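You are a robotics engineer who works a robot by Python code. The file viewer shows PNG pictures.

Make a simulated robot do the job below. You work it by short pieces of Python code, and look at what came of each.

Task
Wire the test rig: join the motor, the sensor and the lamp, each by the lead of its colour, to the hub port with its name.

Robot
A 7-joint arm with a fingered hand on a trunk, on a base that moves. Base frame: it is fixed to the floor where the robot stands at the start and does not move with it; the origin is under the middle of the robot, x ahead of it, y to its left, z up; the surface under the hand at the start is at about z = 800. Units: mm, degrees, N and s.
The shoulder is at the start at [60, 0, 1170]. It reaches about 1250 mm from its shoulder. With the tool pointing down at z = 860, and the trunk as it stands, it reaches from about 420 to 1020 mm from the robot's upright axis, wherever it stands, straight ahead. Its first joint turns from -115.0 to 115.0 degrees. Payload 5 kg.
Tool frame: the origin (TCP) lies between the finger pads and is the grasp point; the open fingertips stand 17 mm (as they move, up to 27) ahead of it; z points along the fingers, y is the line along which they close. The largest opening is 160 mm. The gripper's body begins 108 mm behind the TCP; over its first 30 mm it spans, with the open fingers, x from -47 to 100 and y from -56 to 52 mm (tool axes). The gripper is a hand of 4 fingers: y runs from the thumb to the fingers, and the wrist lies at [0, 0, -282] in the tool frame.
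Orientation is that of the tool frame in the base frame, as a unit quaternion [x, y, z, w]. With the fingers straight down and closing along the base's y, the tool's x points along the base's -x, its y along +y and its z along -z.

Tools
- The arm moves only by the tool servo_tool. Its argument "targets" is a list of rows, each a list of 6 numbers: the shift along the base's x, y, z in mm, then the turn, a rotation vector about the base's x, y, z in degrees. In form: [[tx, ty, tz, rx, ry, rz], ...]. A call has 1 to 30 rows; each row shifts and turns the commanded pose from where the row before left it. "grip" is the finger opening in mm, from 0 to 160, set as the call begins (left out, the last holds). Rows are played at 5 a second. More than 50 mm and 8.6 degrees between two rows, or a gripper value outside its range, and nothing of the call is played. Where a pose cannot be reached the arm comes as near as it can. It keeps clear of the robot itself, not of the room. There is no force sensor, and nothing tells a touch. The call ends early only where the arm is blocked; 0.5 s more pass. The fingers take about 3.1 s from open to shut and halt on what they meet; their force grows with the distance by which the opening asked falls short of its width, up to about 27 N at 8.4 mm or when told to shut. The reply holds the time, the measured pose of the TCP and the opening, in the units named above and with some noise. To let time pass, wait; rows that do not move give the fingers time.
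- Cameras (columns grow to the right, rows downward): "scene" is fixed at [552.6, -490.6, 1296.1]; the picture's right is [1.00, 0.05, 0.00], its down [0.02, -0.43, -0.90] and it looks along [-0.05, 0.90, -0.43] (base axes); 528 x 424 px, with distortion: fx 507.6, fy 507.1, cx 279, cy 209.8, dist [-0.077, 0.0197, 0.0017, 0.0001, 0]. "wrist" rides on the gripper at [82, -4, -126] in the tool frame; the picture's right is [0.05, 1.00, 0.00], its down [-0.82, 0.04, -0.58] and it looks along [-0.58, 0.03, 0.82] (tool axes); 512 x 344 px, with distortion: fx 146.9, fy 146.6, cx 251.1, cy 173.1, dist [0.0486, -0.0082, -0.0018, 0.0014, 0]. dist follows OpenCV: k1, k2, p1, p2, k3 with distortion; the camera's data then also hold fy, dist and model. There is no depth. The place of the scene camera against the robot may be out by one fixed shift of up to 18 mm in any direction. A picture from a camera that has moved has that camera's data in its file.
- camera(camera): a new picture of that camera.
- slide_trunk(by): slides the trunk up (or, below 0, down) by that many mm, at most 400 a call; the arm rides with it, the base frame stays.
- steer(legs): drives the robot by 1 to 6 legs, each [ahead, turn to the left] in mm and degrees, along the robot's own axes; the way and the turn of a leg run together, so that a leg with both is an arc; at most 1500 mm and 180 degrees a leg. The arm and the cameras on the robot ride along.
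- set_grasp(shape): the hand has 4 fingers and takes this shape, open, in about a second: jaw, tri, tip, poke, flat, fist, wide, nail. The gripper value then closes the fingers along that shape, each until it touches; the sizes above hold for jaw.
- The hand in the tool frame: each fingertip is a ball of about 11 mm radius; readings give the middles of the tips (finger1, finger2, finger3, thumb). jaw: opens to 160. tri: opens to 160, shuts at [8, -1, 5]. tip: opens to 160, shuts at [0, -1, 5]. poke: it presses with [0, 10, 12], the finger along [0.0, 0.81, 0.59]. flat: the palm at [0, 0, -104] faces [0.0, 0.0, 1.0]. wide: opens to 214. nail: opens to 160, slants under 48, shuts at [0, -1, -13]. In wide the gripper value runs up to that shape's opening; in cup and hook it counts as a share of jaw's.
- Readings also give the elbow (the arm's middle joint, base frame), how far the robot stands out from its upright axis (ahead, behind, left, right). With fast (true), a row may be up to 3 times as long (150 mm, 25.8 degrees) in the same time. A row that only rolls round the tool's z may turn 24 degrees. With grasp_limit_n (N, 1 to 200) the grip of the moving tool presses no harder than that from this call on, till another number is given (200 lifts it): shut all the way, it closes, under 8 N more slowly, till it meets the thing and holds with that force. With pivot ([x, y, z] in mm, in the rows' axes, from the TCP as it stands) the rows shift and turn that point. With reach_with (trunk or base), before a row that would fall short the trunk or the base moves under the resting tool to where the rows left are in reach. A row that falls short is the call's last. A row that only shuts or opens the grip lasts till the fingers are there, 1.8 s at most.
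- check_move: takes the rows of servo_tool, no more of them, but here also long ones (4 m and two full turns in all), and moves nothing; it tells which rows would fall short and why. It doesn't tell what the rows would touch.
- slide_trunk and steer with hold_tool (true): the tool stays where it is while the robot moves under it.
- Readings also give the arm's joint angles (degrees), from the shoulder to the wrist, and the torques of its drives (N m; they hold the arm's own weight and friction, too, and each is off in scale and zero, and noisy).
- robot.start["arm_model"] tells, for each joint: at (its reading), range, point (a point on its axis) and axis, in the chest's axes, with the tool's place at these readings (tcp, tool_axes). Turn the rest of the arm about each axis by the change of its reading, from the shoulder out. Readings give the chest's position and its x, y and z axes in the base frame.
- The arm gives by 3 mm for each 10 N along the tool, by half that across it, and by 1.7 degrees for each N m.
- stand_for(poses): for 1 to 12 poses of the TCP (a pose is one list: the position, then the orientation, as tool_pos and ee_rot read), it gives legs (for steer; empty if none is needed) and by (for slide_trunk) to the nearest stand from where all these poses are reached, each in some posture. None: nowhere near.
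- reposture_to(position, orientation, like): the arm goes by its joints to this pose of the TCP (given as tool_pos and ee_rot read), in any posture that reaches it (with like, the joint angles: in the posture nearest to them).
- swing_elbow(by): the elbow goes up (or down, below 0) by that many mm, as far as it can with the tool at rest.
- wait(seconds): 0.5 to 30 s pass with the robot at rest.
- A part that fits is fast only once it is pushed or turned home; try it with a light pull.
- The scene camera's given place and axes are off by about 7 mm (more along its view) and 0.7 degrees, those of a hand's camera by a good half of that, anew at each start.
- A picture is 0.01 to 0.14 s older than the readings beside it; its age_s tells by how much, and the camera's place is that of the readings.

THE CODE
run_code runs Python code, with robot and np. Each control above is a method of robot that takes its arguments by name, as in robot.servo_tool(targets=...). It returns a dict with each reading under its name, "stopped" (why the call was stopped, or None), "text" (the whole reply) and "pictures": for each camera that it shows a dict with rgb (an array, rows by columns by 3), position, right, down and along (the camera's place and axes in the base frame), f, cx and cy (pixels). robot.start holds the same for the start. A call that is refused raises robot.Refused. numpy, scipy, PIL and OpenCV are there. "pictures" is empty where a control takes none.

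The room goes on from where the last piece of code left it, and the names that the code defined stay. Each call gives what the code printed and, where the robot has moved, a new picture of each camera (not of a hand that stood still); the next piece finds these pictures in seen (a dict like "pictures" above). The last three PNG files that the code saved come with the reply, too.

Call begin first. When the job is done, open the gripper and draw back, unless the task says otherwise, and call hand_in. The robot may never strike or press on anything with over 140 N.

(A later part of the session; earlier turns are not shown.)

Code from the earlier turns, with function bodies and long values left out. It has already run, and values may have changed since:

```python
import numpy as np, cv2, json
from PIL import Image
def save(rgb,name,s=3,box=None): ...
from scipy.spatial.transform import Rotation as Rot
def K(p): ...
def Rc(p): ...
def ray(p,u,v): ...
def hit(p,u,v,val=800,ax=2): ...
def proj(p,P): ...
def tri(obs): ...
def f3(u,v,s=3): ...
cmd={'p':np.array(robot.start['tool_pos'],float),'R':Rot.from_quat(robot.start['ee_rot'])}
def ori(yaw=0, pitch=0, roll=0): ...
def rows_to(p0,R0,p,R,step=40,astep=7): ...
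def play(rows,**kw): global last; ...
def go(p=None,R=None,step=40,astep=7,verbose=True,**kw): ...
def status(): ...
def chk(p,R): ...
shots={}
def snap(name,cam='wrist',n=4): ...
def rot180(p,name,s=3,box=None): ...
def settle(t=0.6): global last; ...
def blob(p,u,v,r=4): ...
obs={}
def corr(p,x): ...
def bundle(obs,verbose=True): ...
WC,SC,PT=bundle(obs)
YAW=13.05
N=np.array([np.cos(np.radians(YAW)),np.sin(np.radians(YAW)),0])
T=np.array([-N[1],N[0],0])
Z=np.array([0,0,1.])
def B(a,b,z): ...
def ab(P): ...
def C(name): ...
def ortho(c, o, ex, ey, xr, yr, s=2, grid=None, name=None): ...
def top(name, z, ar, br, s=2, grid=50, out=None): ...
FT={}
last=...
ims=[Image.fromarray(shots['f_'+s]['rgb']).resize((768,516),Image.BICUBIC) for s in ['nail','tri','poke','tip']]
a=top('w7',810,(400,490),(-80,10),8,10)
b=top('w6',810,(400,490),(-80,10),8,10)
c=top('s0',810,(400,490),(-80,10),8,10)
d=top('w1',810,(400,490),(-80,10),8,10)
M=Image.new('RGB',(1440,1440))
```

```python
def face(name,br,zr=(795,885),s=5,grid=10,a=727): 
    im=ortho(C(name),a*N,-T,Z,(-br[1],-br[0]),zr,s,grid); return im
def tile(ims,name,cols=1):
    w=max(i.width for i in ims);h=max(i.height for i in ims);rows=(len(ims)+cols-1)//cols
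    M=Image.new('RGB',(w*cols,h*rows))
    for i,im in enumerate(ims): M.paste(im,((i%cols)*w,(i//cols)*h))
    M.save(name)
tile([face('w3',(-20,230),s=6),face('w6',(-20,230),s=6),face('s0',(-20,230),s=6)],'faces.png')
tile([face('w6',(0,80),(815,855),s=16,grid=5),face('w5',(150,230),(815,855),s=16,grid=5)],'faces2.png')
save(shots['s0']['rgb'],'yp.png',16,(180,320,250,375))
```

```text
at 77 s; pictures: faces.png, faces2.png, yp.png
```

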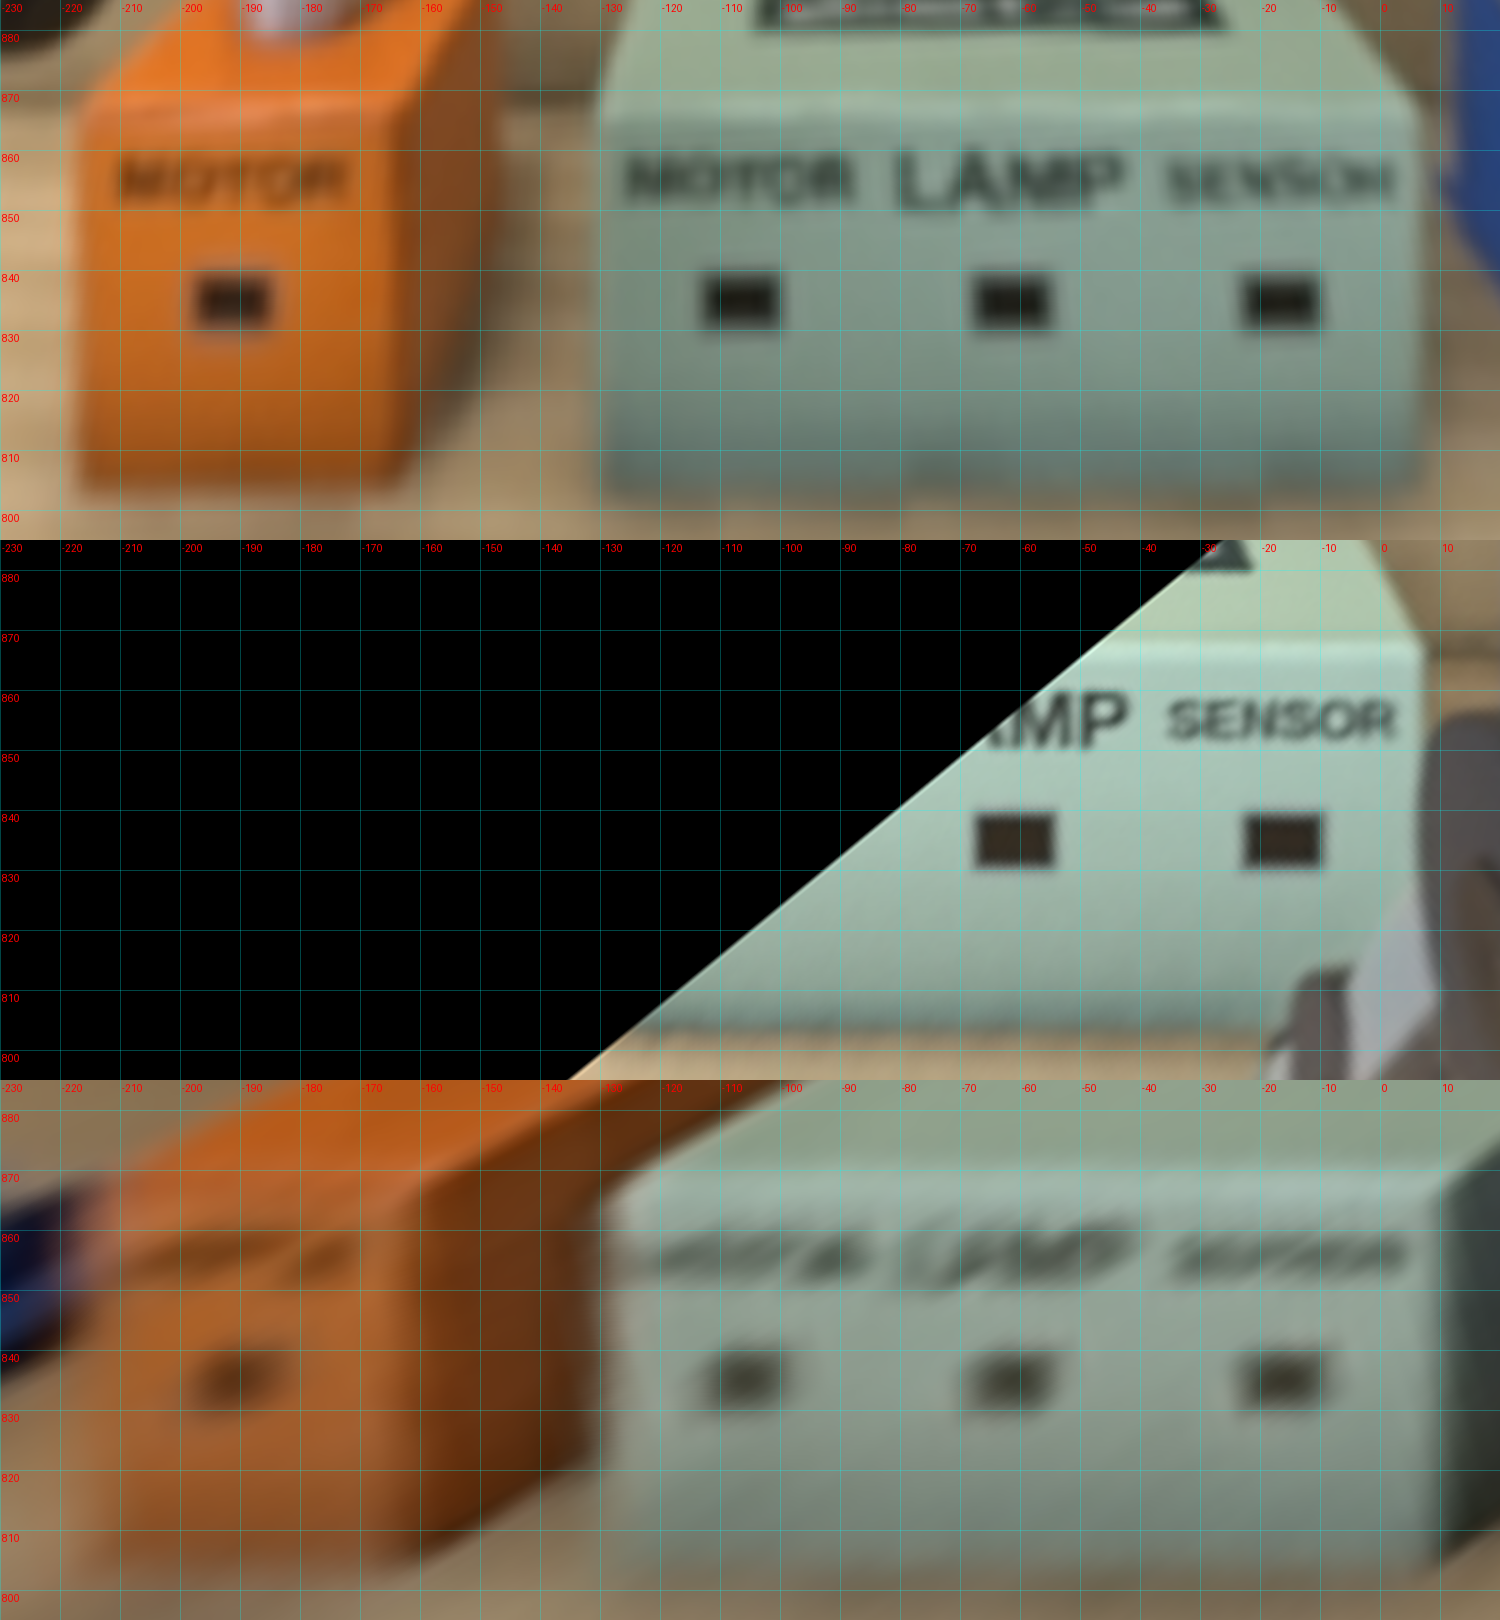

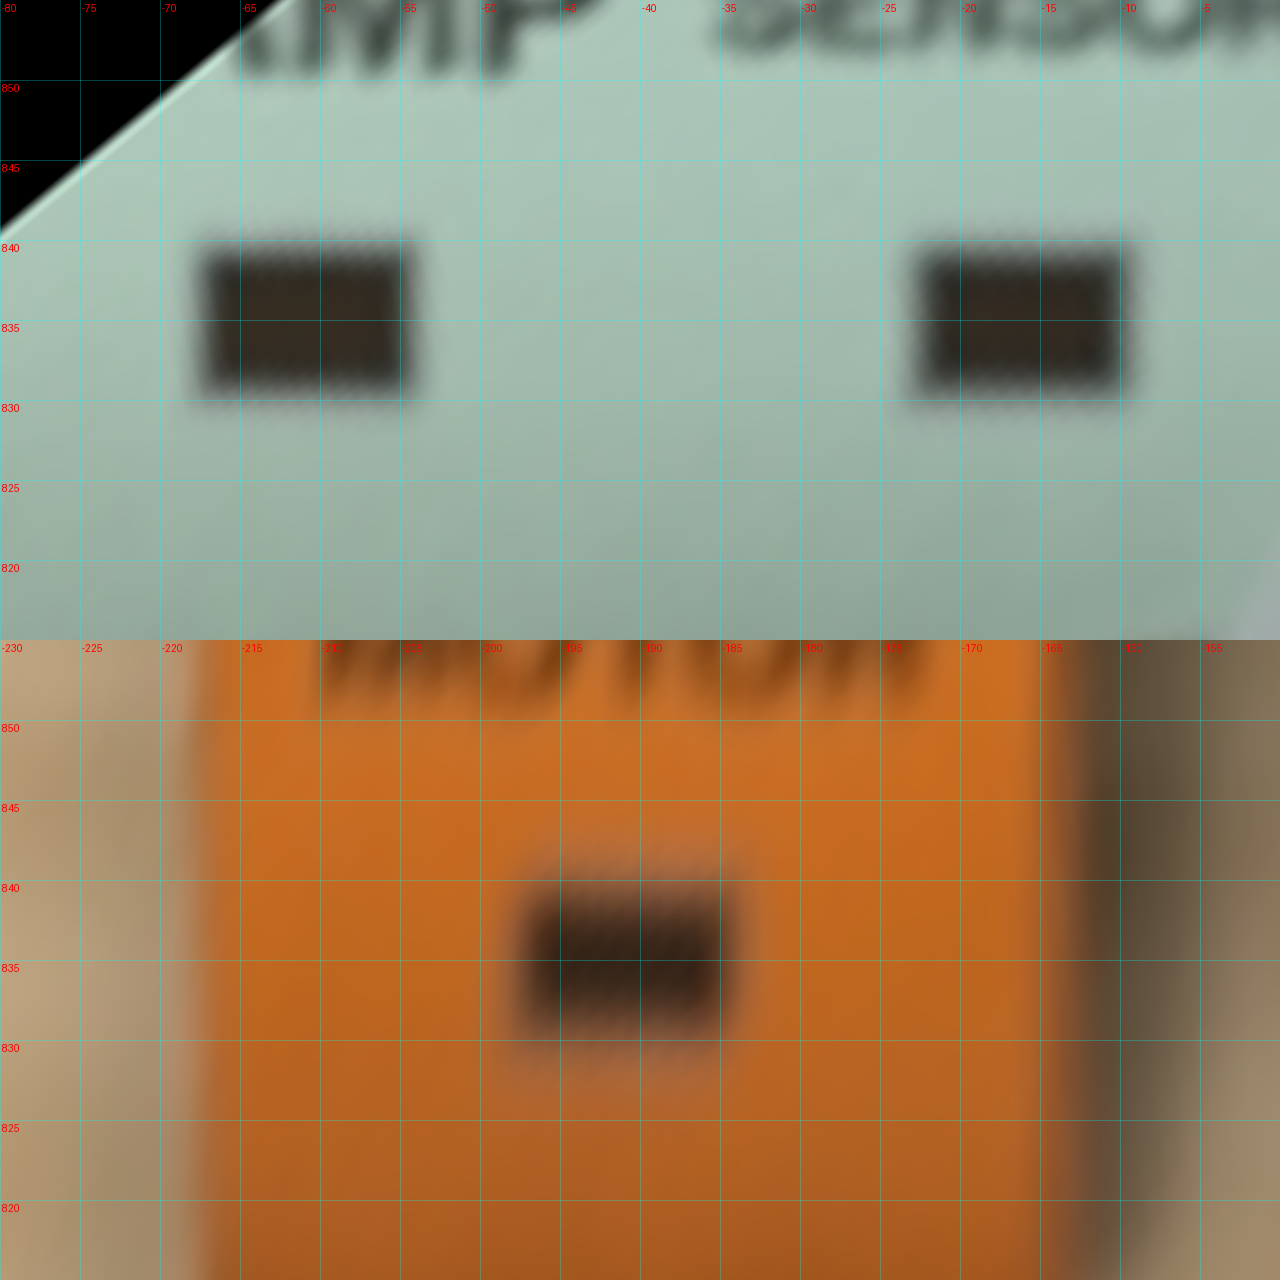

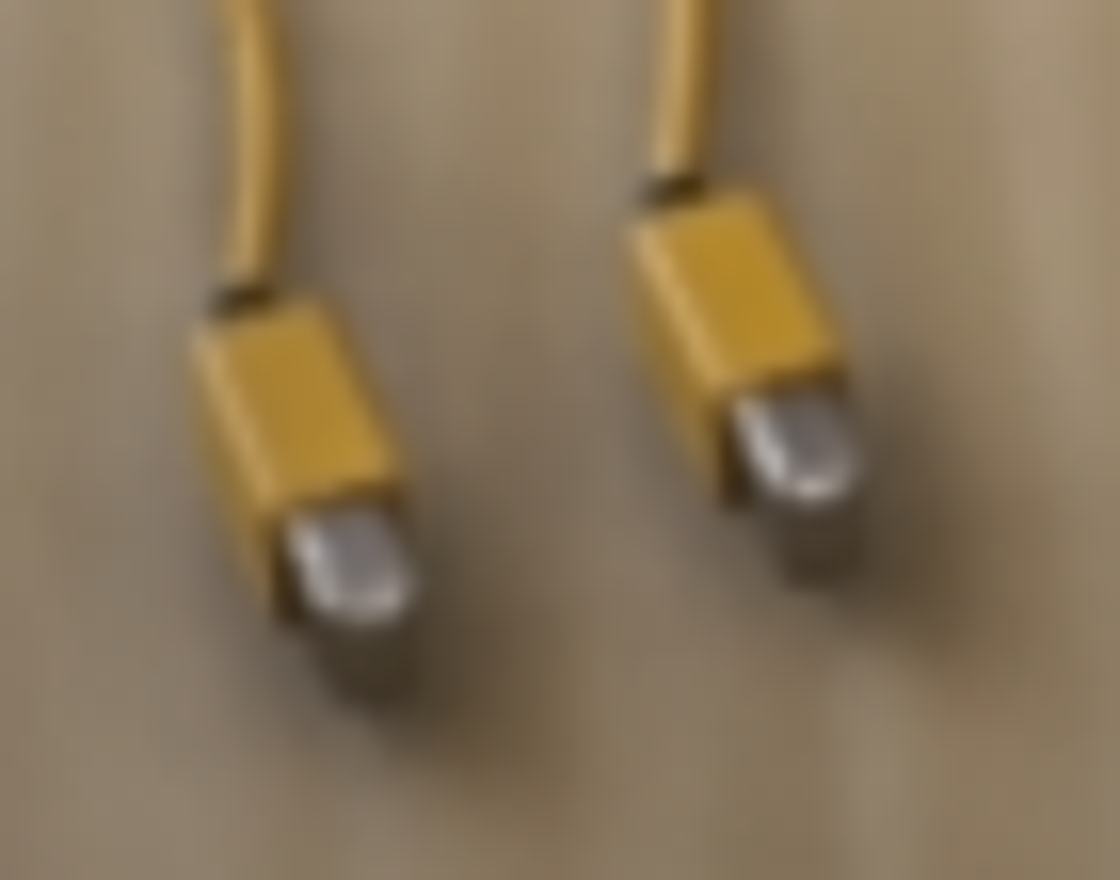

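```python
play([[0]*6],grip=40)
def O(h=0,pitch=0,roll=0): return ori(YAW+h,pitch,roll)
go(B(520,50,1000),O(0,0))
go(B(470,20,960),O(80,20))
chk(B(450,20,870),O(95,45))
print(last['text'])
```

```text
t 80.3 pos [495.1, 168.5, 999.7] err [-0.2  2.4 -0.3] rerr [ 0.3  0.  -0.1] w 39.9 q [1.0, 16.8, 24.4, 130.7, -11.8, 34.5, -70.6]
t 83.1 pos [455.0, 126.1, 962.4] err [1.7 0.5 2.4] rerr [-0.  -0.3 -0.2] w 39.9 q [50.8, 31.8, 63.5, 141.0, -22.0, 22.8, -154.5]
every row is in reach
fingertips at the last pose, as now bent (base frame): [[325.0, 53.0, 861.0], [404.0, 117.0, 868.0], [312.0, 94.0, 904.0], [465.0, 135.0, 869.0]]
clock: 83.1
tool_pos: [455.0, 126.1, 962.4]
ee_rot: [0.714, -0.679, -0.124, -0.121]
width: 39.9
shape: tip
fingertips: [[30.1, 125.0, -15.2], [0.2, 30.5, 6.1], [-30.2, 125.7, -14.4], [0.2, -33.1, 3.8]]
joint angles: [50.8, 31.8, 63.5, 141.0, -22.0, 22.8, -154.5]
joint torques: [-1.97, -19.86, 5.95, -7.0, 0.31, -0.22, -0.33]
elbow: [267.6, -191.6, 1585.4]
joints allow a turn about the tool's z of: [360.0, -60.0]
trunk travel left (down, up): [-525.0, 465.0]
robot x, y, heading: [-1.7, -1.2, -0.1]
stands out: [540.0, 310.0, 372.0, 350.0]
chest position: [0.1, -0.0, 1170.6]
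chest axes: [[1.0, 0.0001, -0.0001], [-0.0001, 1.0, 0.0001], [0.0001, -0.0001, 1.0]]
at 83 s; pictures: scene, wrist
```

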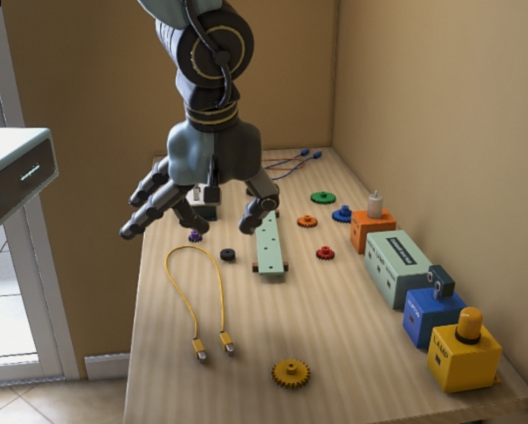

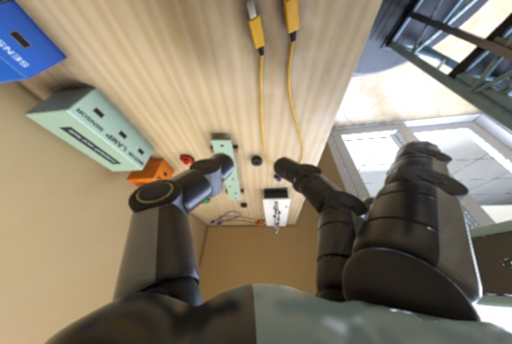

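```python
go(B(450,15,870),O(90,45));settle();snap('w9')
rot180(shots['w9'],'w9.png',6,(150,0,400,170))
go(B(490,0,865),O(115,45));settle();snap('w10')
rot180(shots['w10'],'w10.png',6,(150,0,400,170))
```

```text
t 84.8 pos [434.7, 118.5, 872.2] err [-0.3  2.3  2.2] rerr [ 0.2 -0.   0.2] w 39.9 q [64.2, 67.8, 61.6, 136.2, -34.6, 28.6, -172.9]
t 86.6 pos [476.8, 113.2, 867.1] err [-0.5  2.6  2.1] rerr [ 0.3 -0.   0.2] w 40.0 q [60.7, 90.7, 76.0, 120.1, -51.9, 66.0, -172.8]
at 87 s; pictures: scene, wrist, w9.png, w10.png
```

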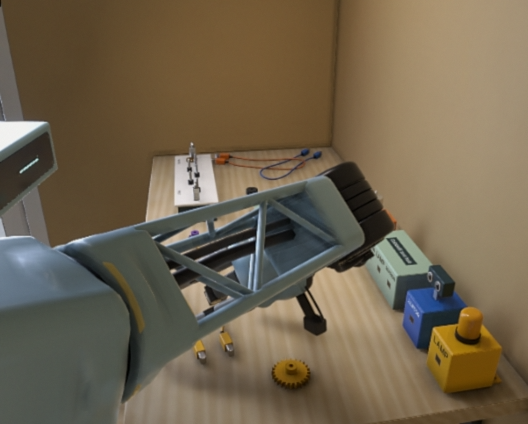

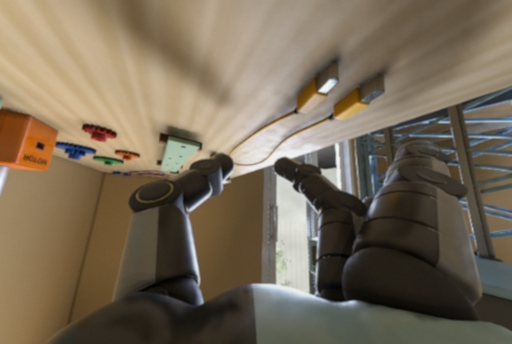

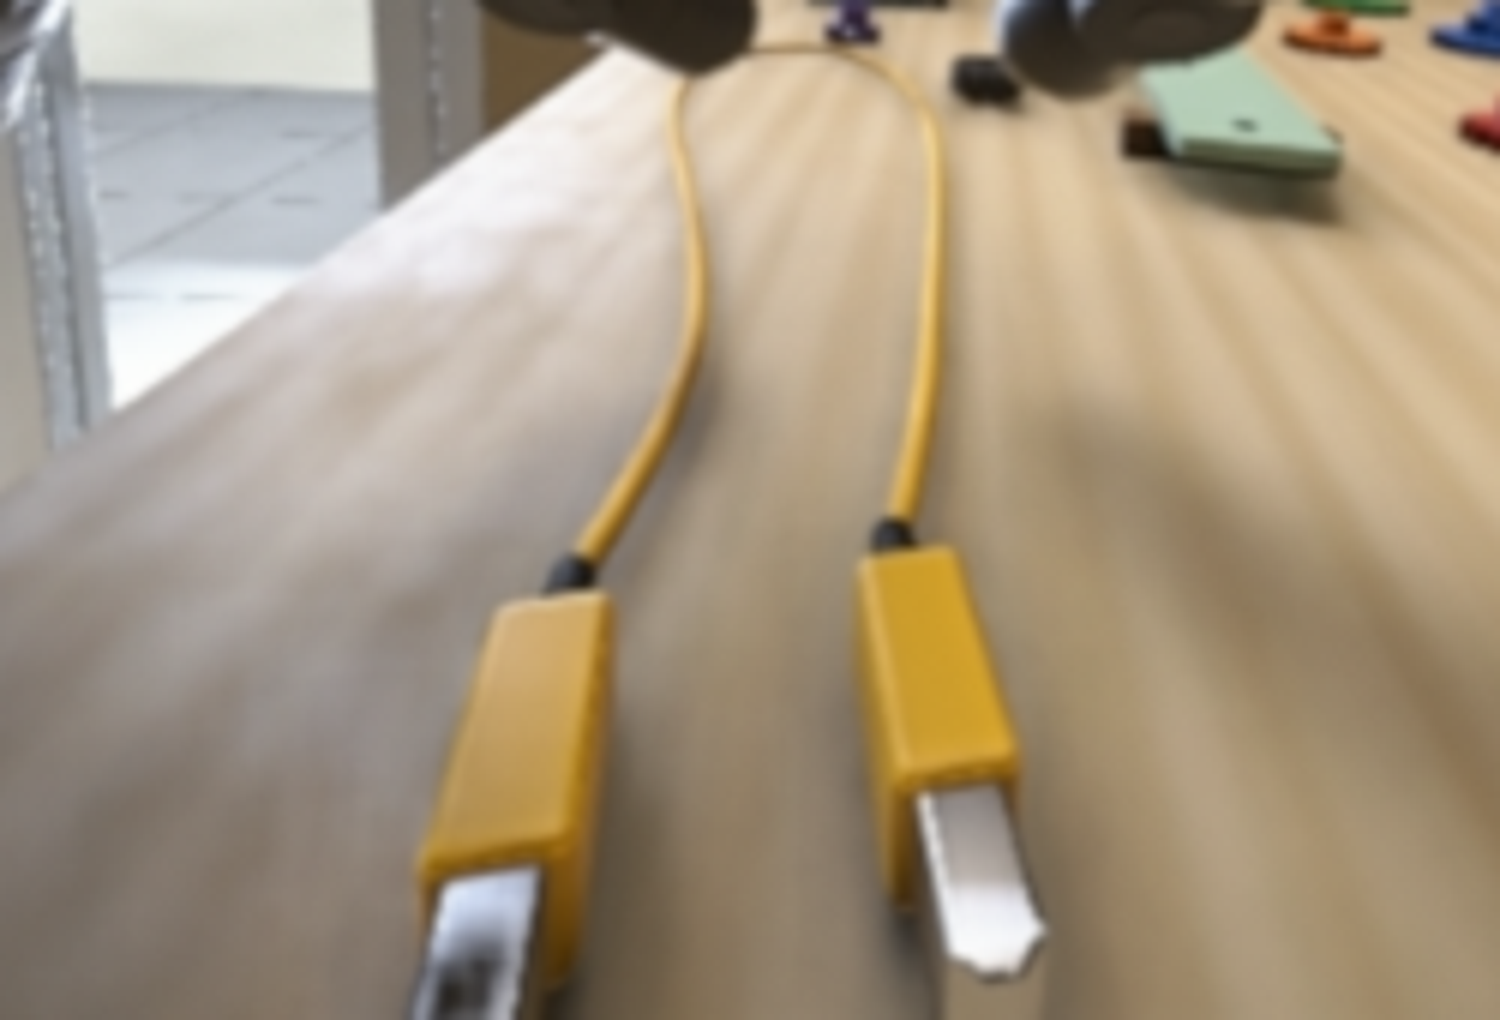

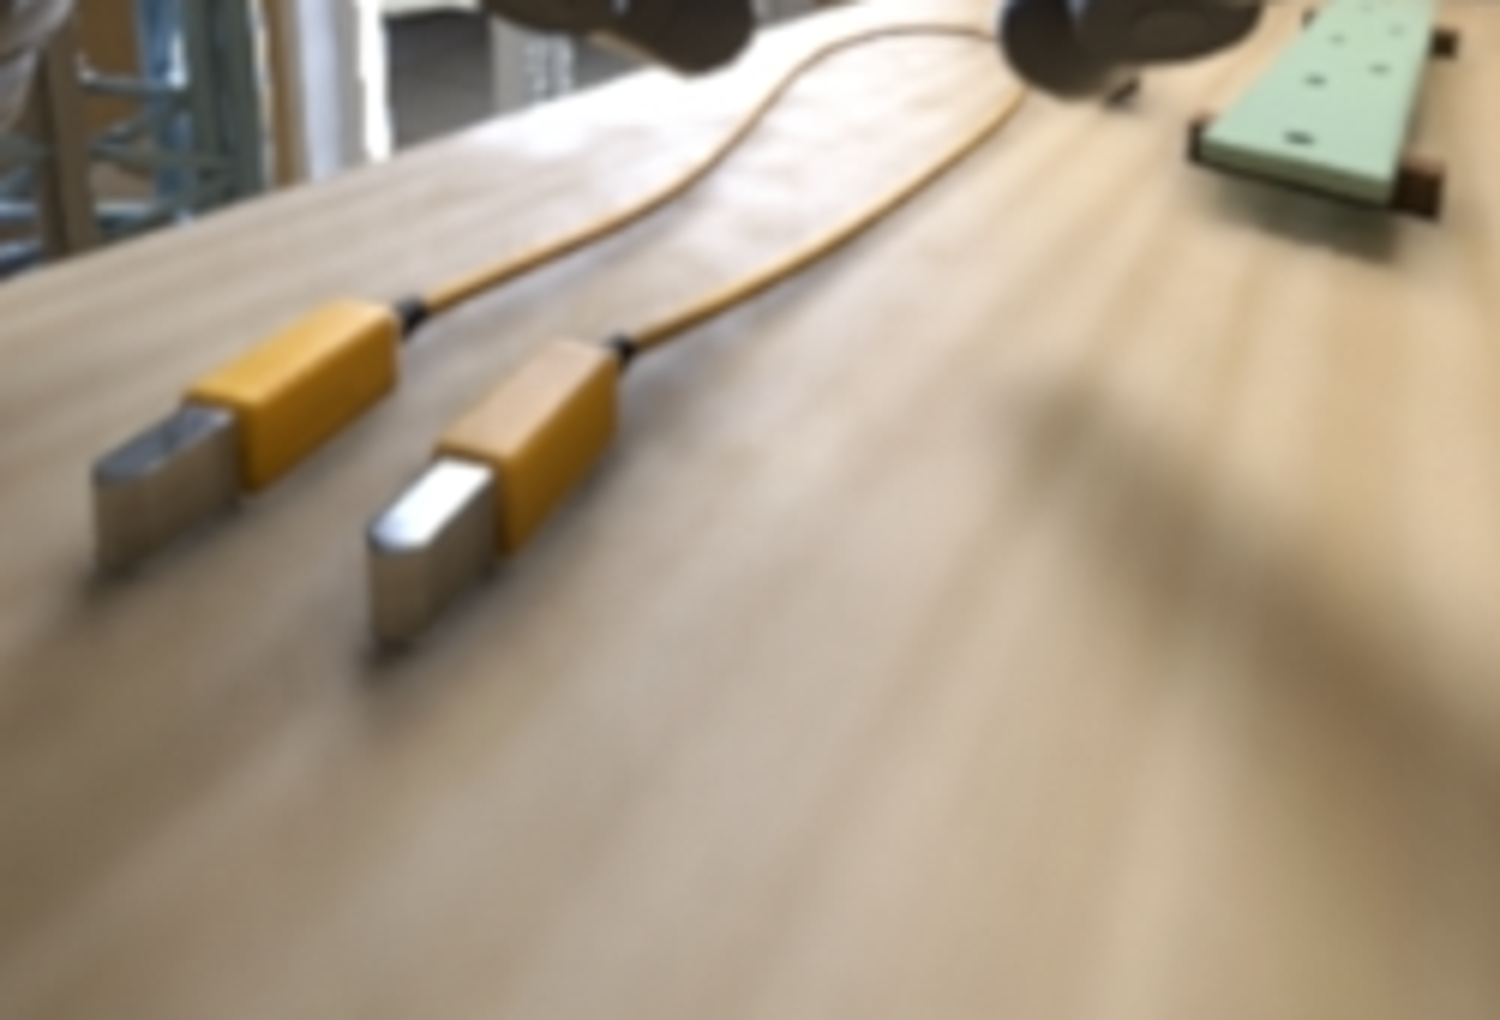

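```python
go(B(470,20,960),O(80,20));go(B(520,50,1000),O(0,0))
def unrot(u,v,s=6,box=(150,0,400,170)):
    W=(box[2]-box[0])*s;H=(box[3]-box[1])*s
    return box[0]+(W-1-u+.5)/s-.5, box[1]+(H-1-v+.5)/s-.5
for nm,a,b in [('top front left',(893,772),(440,445)),('top front right',(1017,752),(505,452)),('top rear right',(953,547),(612,345)),('top rear left',(862,560),(562,340)),('nose tip top',(1000,975),(375,545))]:
    X,e=tri([(C('w9'),*unrot(*a)),(C('w10'),*unrot(*b))]);print(nm,ab(X),e)
def dirv(h): return np.cos(np.radians(h))*N+np.sin(np.radians(h))*T
h=-78.5;d=dirv(h);l=dirv(h+90);o=B(463,-45,0)
ims=[ortho(C('w10'),o+6*l,-d,Z,(-35,25),(795,830),12,5),ortho(C('w10'),o+4*l,-d,Z,(-35,25),(795,830),12,5),
ortho(C('w9'),o+819*Z,-d,-l,(-35,25),(-17,18),12,5),ortho(C('w7'),o+819*Z,-d,-l,(-35,25),(-17,18),12,5),ortho(C('w10'),o+819*Z,-d,-l,(-35,25),(-17,18),12,5),ortho(C('w9'),o+817*Z,-d,-l,(-35,25),(-17,18),12,5)]
tile(ims,'m.png',2)
```

```text
t 89.1 pos [455.8, 122.8, 962.7] err [ 2.5 -2.8  2.7] rerr [ 0.4 -0.2 -0.2] w 40.0 q [62.1, 59.6, 84.3, 141.1, -64.5, 44.5, -114.8]
t 92.0 pos [497.1, 165.8, 1003.2] err [ 1.8 -0.3  3.2] rerr [-0.1 -0.  -0.1] w 40.0 q [36.8, 33.8, 69.7, 130.6, -45.9, 46.7, -38.5]
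top front left [459.9 -56.2 814.2] [0.6 0.6]
top front right [471.3 -55.8 817.1] [0.7 0.7]
top rear right [466.2 -32.7 816.8] [0.8 0.8]
top rear left [455.4 -32.2 813.9] [0.9 0.9]
nose tip top [468.6 -70.4 815. ] [0.6 0.6]
at 92 s; pictures: scene, wrist, m.png
```

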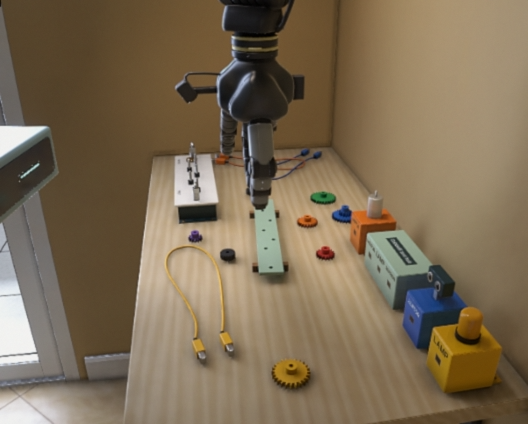

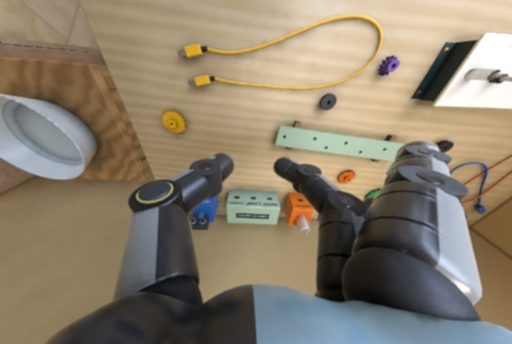

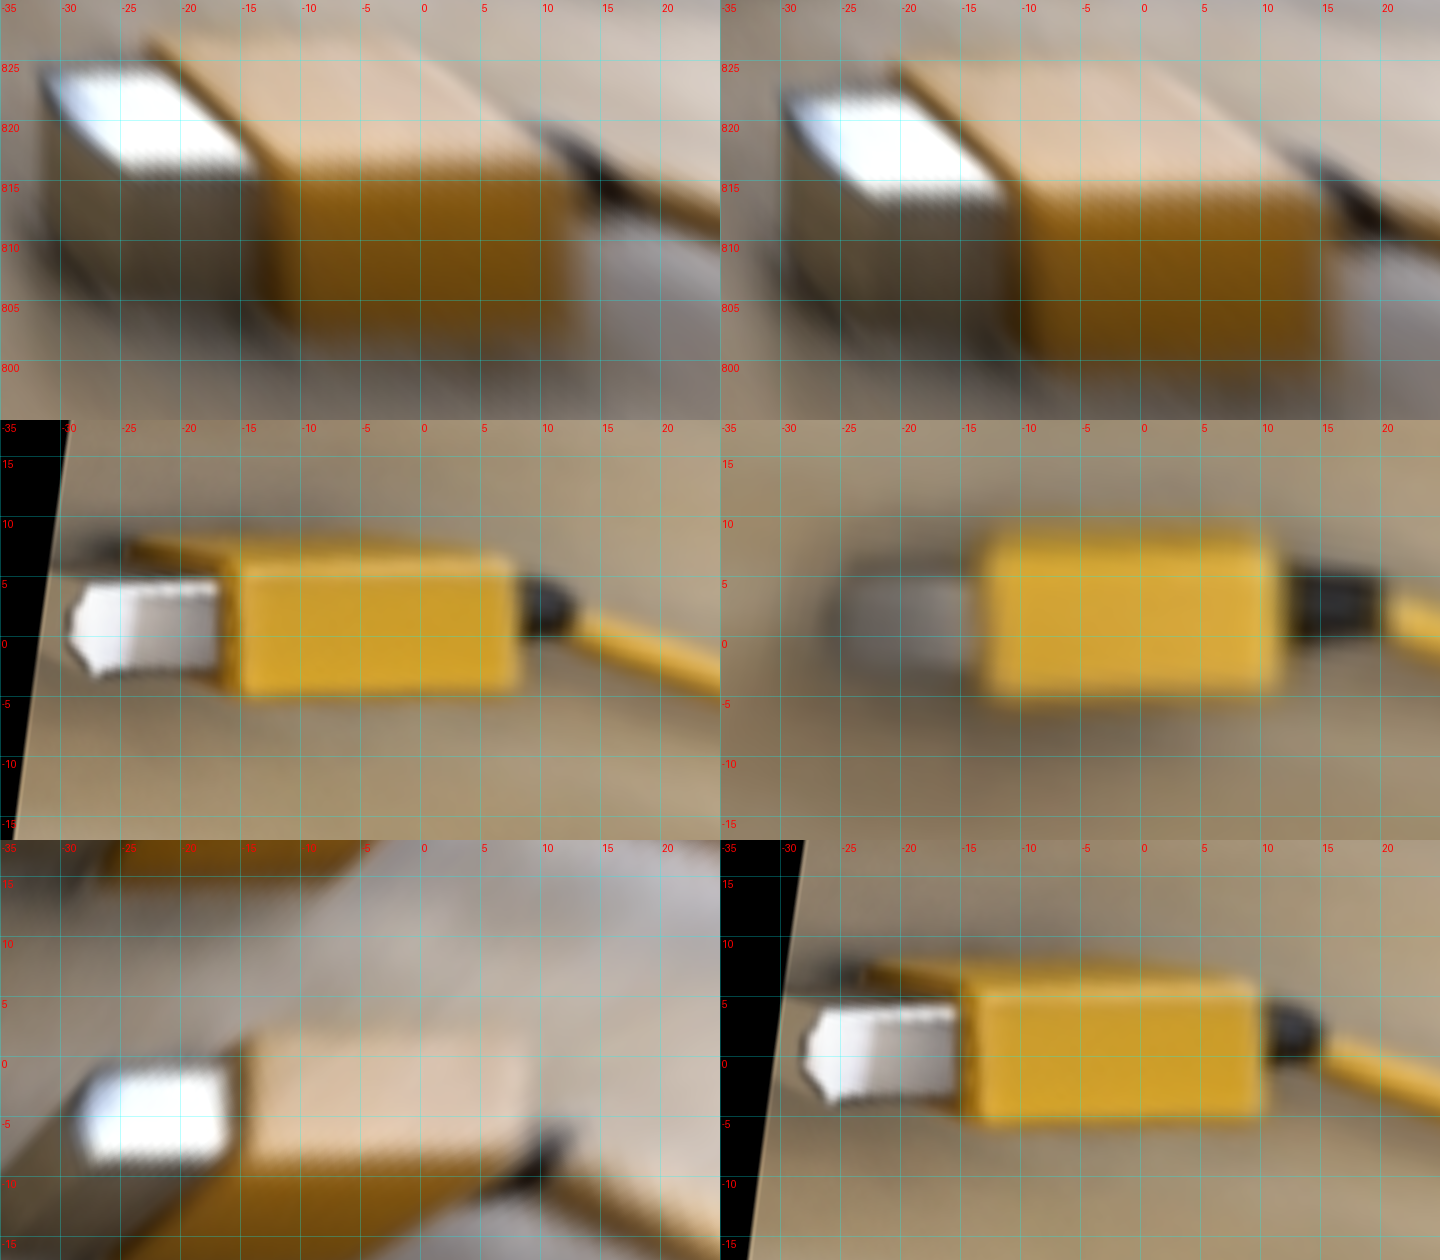

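```python
last=robot.swing_elbow(by=60);status();print(last['elbow'])
go(B(660,560,980),O(0,10));settle();snap('w11');print(last['elbow'])
go(B(760,600,870),O(0,35));settle();snap('w12');print(last['elbow'])
rot180(shots['w11'],'w11.png',3);rot180(shots['w12'],'w12.png',5,(150,0,450,220))
```

```text
t 94.2 pos [497.0, 166.2, 1002.9] err [1.7 0.1 2.9] rerr [-0. -0.  0.] w 40.0 q [10.9, 18.5, 35.8, 130.6, -18.7, 35.6, -64.3]
[253.2, -14.3, 1632.6]
t 97.5 pos [516.4, 697.0, 982.8] err [-0.1  2.4  2.8] rerr [-0.2  0.3 -0.2] w 40.0 q [-44.0, 49.7, 25.8, 76.8, -33.4, 54.5, -23.3]
[339.9, 293.4, 1469.4]
t 99.4 pos [601.3, 756.5, 874.8] err [-3.6  0.4  4.8] rerr [-0.1  0.1 -0.3] w 40.0 q [-59.9, 59.4, 3.4, 74.0, -55.7, 34.8, 2.1]
[284.3, 392.5, 1388.4]
at 100 s; pictures: scene, wrist, w11.png, w12.png
```

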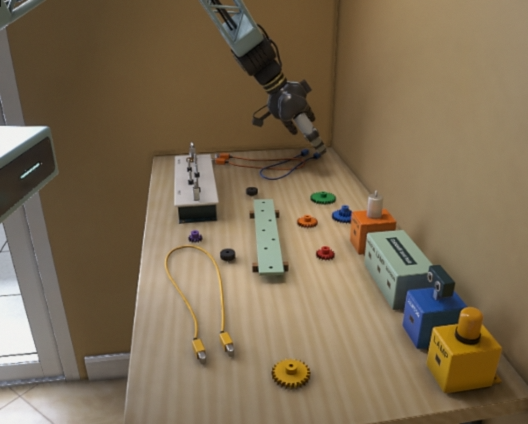

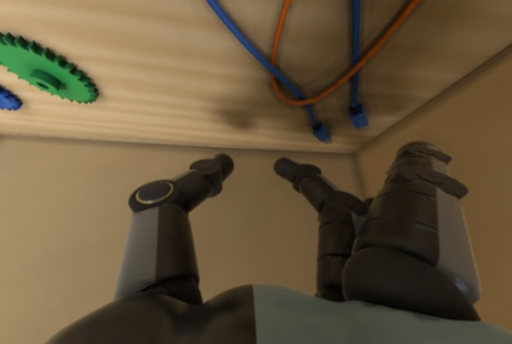

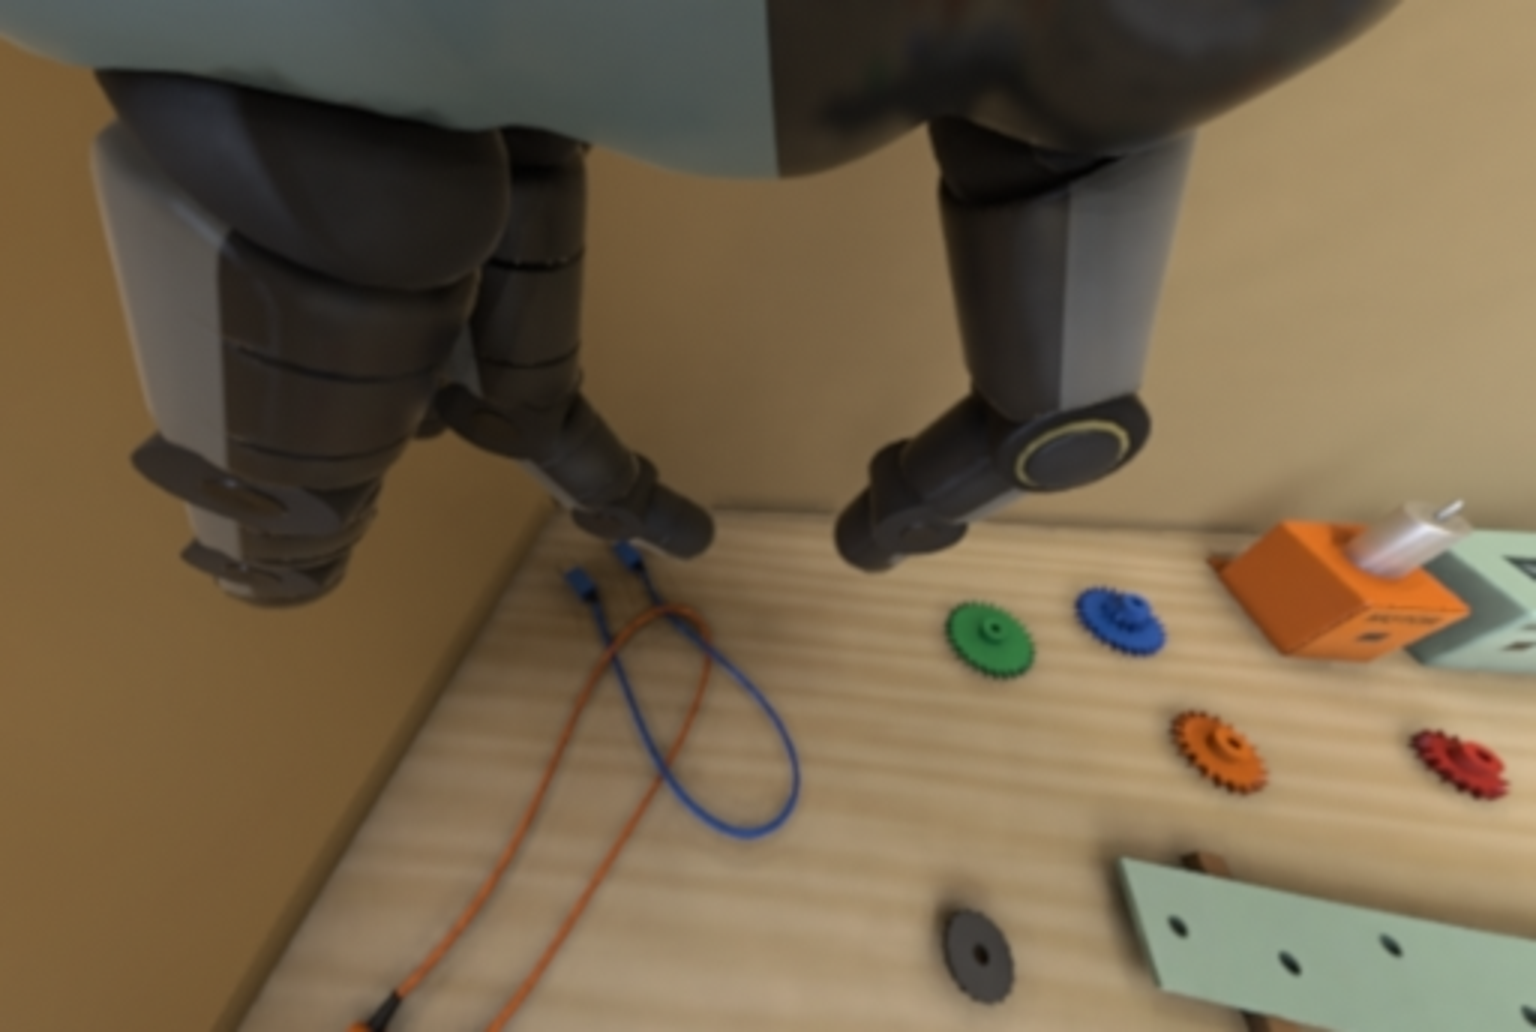

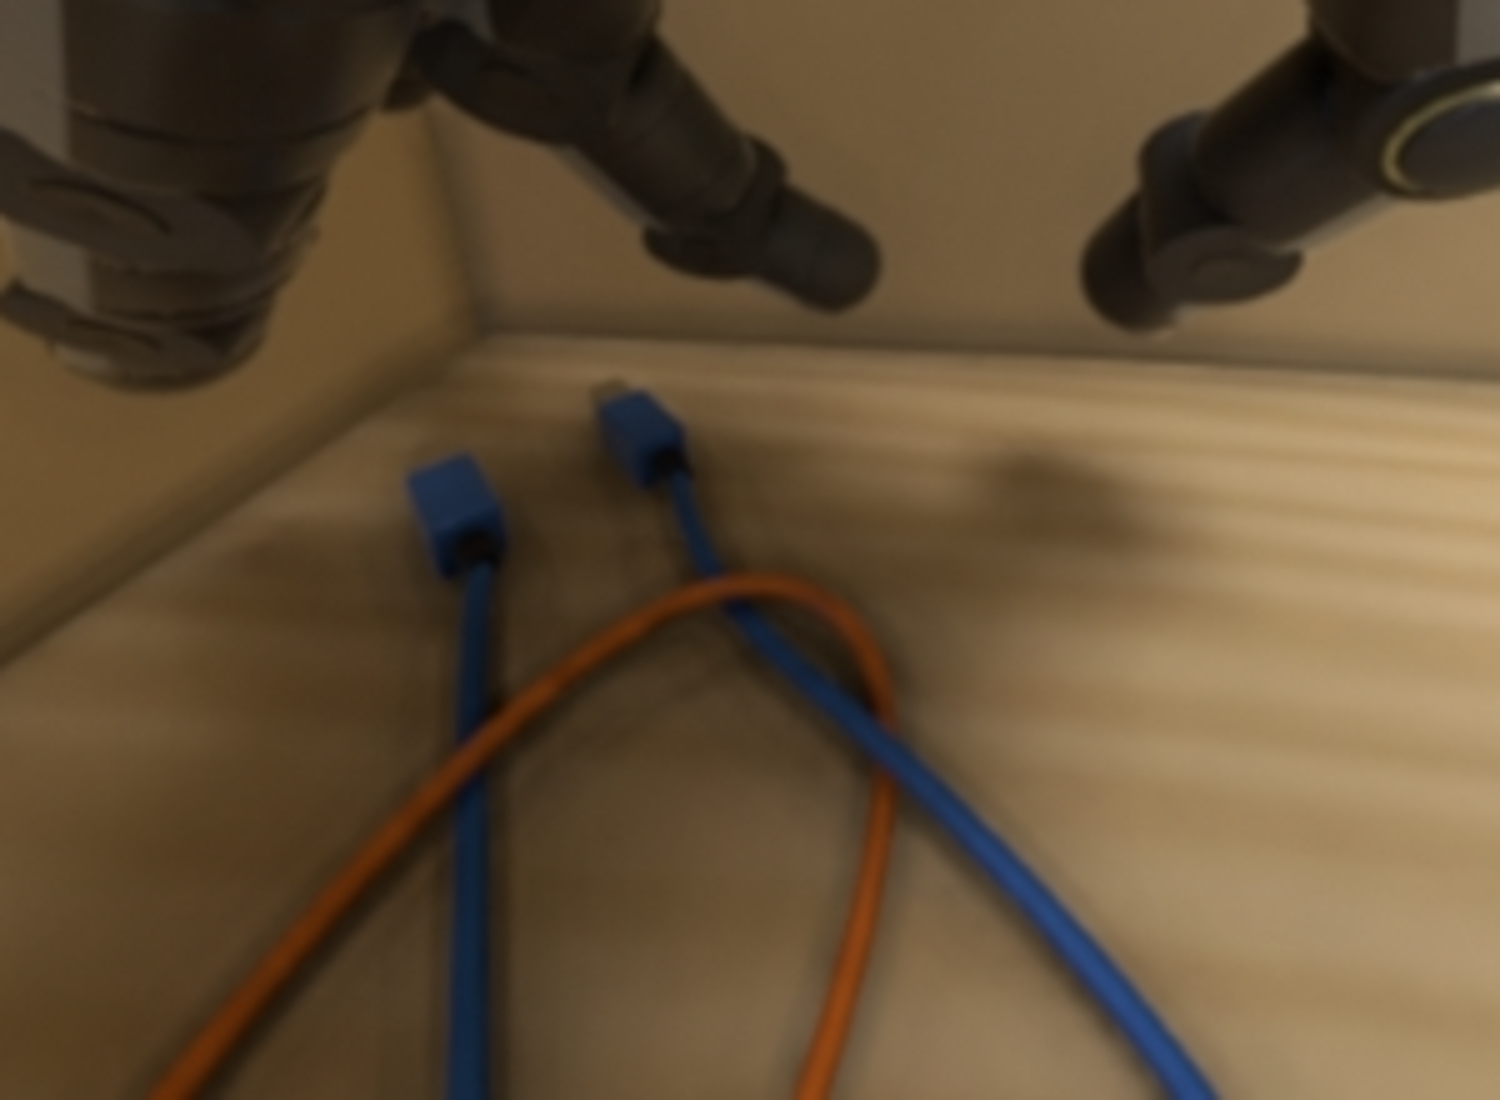

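```python
go(B(660,560,1000),O(0,10))
go(B(600,0,950),O(0,0))
for i in range(8):
    settle(0.5);c=robot.camera(camera='wrist')['pictures']['wrist']
    print(last['tool_pos'],last['ee_rot'],c['position'],np.round(c['along'],4).tolist(),last['joint torques'],last['chest position'])
def un3(u,v): return unrot(u,v,3,(0,0,512,344))
def un12(u,v): return unrot(u,v,5,(150,0,450,220))
# vertical corner line of the room
def vline(obs):
    A=[];b=[]
    for c,u,v in obs:
        o,d=ray(c,u,v);n=np.array([-d[1],d[0]]);n/=np.linalg.norm(n);A.append(n);b.append(n@o[:2])
    x=np.linalg.lstsq(np.array(A),np.array(b),rcond=None)[0];return ab([*x,0]),np.array(A)@x-b
print('corner',vline([(C('s0'),*f3(1005,200)),(C('s0'),*f3(997,400)),(C('w12'),*un12(455,200)),(C('w12'),*un12(480,300)),(C('w1'),*f3(1450,680)),(C('w0'),*f3(1450,660))]))
print('table corner',ab(hit(C('w12'),*un12(485,337),802.5)))
print('plate corners',[ (ab(x[0]),x[1]) for x in [tri([(C('s0'),*f3(655,607)),(C('w0'),*f3(764,167)),(C('w1'),*f3(1217,245))]),tri([(C('s0'),*f3(633,464)),(C('w0'),*f3(1328,22)),(C('w8'),*f3(950,46))]),tri([(C('s0'),*f3(524,613)),(C('w1'),*f3(1340,26))])]])
print('motor shaft',ab(tri([(C('s0'),*f3(1128,574)),(C('w3'),*f3(912,638)),(C('w5'),*f3(1493,236))])[0]))
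```

```text
t 101.7 pos [515.4, 694.8, 1003.9] err [-1.1  0.2  3.9] rerr [ 0.  -0.3 -0. ] w 40.0 q [-43.7, 47.9, 26.2, 77.4, -33.2, 55.2, -23.5]
t 105.1 pos [585.3, 136.3, 949.7] err [ 0.8  0.8 -0.3] rerr [0.2 0.  0. ] w 40.0 q [11.3, 30.0, 30.9, 121.4, -26.1, 35.1, -65.2]
[585.6, 136.0, 950.0] [-0.114, 0.993, 0.0, 0.001] [ 505.6  113.7 1076.7] [0.5554, 0.1604, -0.816] [-0.52, -28.61, 4.37, -7.64, 0.06, -0.02, -0.23] [-0.2, 0.5, 1171.8]
[585.6, 136.1, 950.0] [-0.114, 0.993, 0.0, 0.001] [ 505.6  113.8 1076.7] [0.5554, 0.1603, -0.816] [0.29, -29.42, 3.55, -9.27, -0.08, 0.04, -0.1] [-0.2, 0.6, 1171.8]
[585.5, 136.1, 950.0] [-0.114, 0.993, 0.0, 0.001] [ 505.6  113.8 1076.7] [0.5553, 0.1604, -0.816] [0.15, -28.91, 5.09, -8.57, 0.01, 0.07, -0.07] [-0.2, 0.6, 1171.8]
[585.5, 136.1, 950.0] [-0.114, 0.993, 0.0, 0.001] [ 505.6  113.8 1076.7] [0.5553, 0.1604, -0.816] [-0.28, -29.35, 4.17, -7.3, -0.02, 0.15, -0.19] [-0.2, 0.6, 1171.8]
[585.5, 136.1, 950.0] [-0.114, 0.993, 0.0, 0.001] [ 505.6  113.8 1076.7] [0.5554, 0.1604, -0.816] [-0.28, -28.85, 3.84, -7.61, 0.15, 0.12, -0.07] [-0.2, 0.6, 1171.8]
[585.5, 136.1, 950.0] [-0.114, 0.993, 0.0, 0.001] [ 505.6  113.8 1076.7] [0.5553, 0.1604, -0.816] [0.05, -30.37, 4.63, -8.44, 0.03, -0.01, -0.13] [-0.2, 0.6, 1171.8]
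[585.5, 136.1, 950.0] [-0.114, 0.993, 0.0, 0.001] [ 505.6  113.8 1076.7] [0.5553, 0.1604, -0.816] [0.49, -29.11, 4.13, -9.74, 0.12, 0.03, -0.04] [-0.2, 0.6, 1171.8]
[585.5, 136.1, 950.0] [-0.114, 0.993, 0.0, 0.001] [ 505.6  113.8 1076.7] [0.5554, 0.1604, -0.816] [0.2, -29.05, 3.99, -7.92, 0.11, 0.01, -0.3] [-0.2, 0.6, 1171.8]
corner (array([843.2, 772.7,   0. ]), array([ 1.4,  3.1,  0.1,  0.7, -7.6,  2.5]))
table corner [841.4 771.5 802.5]
plate corners [(array([483.5, 356. , 839.7]), array([0.5, 0.3, 0.5])), (array([484.4, 655.4, 839.9]), array([1. , 1.7, 0.8])), (array([393.8, 350.8, 844.8]), array([0.6, 0.6]))]
motor shaft [762.4 191.6 916.9]
at 109 s; pictures: scene, wrist
```

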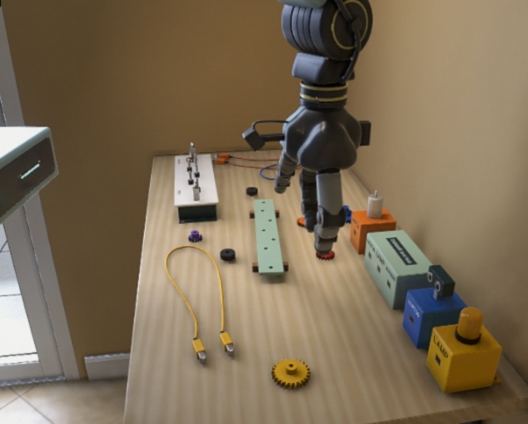

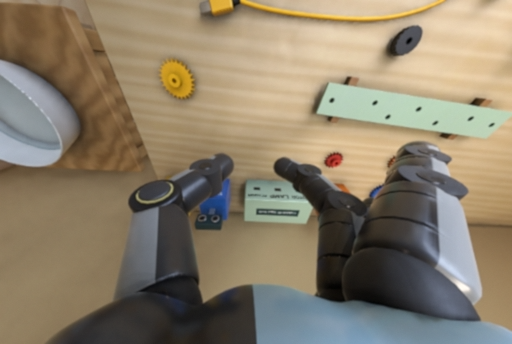

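```python
ws=[p for k,p in shots.items() if p['f']<300]
PM=np.mean([p['tR'].inv().apply(p['position']-p['tp']) for p in ws],0)
RM=Rot.concatenate([p['tR'].inv()*Rot.from_matrix(Rc(p)) for p in ws]).mean()
print(PM,np.std([p['tR'].inv().apply(p['position']-p['tp']) for p in ws],0),RM.as_matrix().round(3).tolist())
def pose_of(c):
    R=Rot.from_matrix(Rc(c))*RM.inv(); return np.array(c['position'])-R.apply(PM),R
def now():
    return pose_of(robot.camera(camera='wrist')['pictures']['wrist'])
def rel(dp,rv=(0,0,0),n=1,**kw):
    return play([list(np.array(dp,float)/n)+list(np.array(rv,float)/n)]*n,**kw)
def sync():
    cmd['p'],cmd['R']=now()
def goto(p,R=None,step=40,astep=7,it=2,tol=0.4,verbose=True,**kw):
    R=cmd['R'] if R is None else R;p=np.array(p,float)
    sync()
    ok=go(p,R,step,astep,verbose=False,**kw)
    for i in range(it):
        if not ok: break
        settle(0.5);q,Q=now();e=p-q;er=(R*Q.inv()).as_rotvec(degrees=True)
        if np.linalg.norm(e)<tol and np.linalg.norm(er)<0.25: break
        if np.linalg.norm(e)>15 or np.linalg.norm(er)>4: print('big error',e,er);ok=False;break
        ok=rel(e,er)
    if it: settle(0.5)
    q,Q=now();cmd['p'],cmd['R']=p,R
    if verbose: print('at',ab(q),'err',ab(q-p),(Q*R.inv()).as_rotvec(degrees=True),'w',last['width'],'q',last['joint angles'],'t',last['clock'])
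    return ok
play([[0]*6],grip=26)
goto(B(620,-30,850),O(0,0))
goto(B(620,-30,826),O(0,0))
for i in range(9):
    rel([0,0,-1]);settle(0.5);q,Q=now()
    print(825-i,ab(q),last['tool_pos'][2],last['fingertips'][1],last['fingertips'][3],last['joint torques'][1:6],last['width'])
    if q[2]-(825-i)>1.3: break
snap('probe','scene');save(shots['probe']['rgb'],'probe.png',8,(270,270,400,380))
rel([0,0,20])
```

```text
[  82.2   -3.9 -127. ] [0.8 0.8 0.7] [[0.051, -0.815, -0.577], [0.999, 0.042, 0.029], [0.0, -0.578, 0.816]]
at [617.7 -29.6 850.4] err [-2.3  0.4  0.4] [-0.   0.   0.1] w 26.8 q [7.4, 40.2, 22.8, 119.2, -33.7, 26.8, -62.0] t 114.4
at [621.  -29.6 825.1] err [ 1.   0.4 -0.9] [0.  0.  0.1] w 26.8 q [5.7, 42.7, 20.8, 118.5, -35.1, 24.7, -60.6] t 118.0
825 [621.  -29.6 825.1] 826.4 [-0.1, 24.0, 5.2] [-0.2, -24.6, 4.4] [-34.29, 3.96, -4.7, -0.14, 0.18] 26.8
824 [619.3 -28.6 824.5] 824.8 [-0.1, 24.0, 5.2] [-0.2, -24.6, 4.4] [-35.11, 4.64, -5.68, 0.05, 0.0] 26.8
823 [619.5 -31.9 823.7] 823.8 [-0.1, 24.0, 5.2] [-0.2, -24.6, 4.4] [-34.93, 3.2, -5.59, 0.13, -0.21] 26.8
822 [620.9 -31.1 822. ] 822.7 [-0.1, 24.0, 5.2] [-0.2, -24.6, 4.4] [-33.21, 4.03, -5.85, 0.04, 0.05] 26.8
821 [619.9 -31.1 821.4] 820.8 [-0.1, 24.0, 5.2] [-0.2, -24.6, 4.4] [-34.55, 3.47, -5.53, -0.13, -0.12] 26.8
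820 [620.8 -32.4 819.9] 821.8 [-0.1, 24.0, 5.2] [-0.2, -24.6, 4.4] [-34.38, 2.91, -6.12, 0.16, -0.06] 26.8
819 [620.5 -30.7 819.5] 818.4 [-0.1, 24.0, 5.2] [-0.2, -24.6, 4.4] [-34.64, 3.96, -6.61, -0.06, -0.03] 26.8
818 [618.5 -30.6 818.4] 818.0 [-0.1, 24.0, 5.2] [-0.2, -24.6, 4.4] [-33.94, 3.56, -4.06, 0.09, -0.16] 26.8
817 [619.3 -30.8 818.3] 817.7 [-0.1, 24.0, 5.2] [-0.2, -24.6, 4.4] [-32.64, 3.31, -6.0, -0.04, -0.48] 27.2
at 127 s; pictures: scene, wrist, probe.png
```

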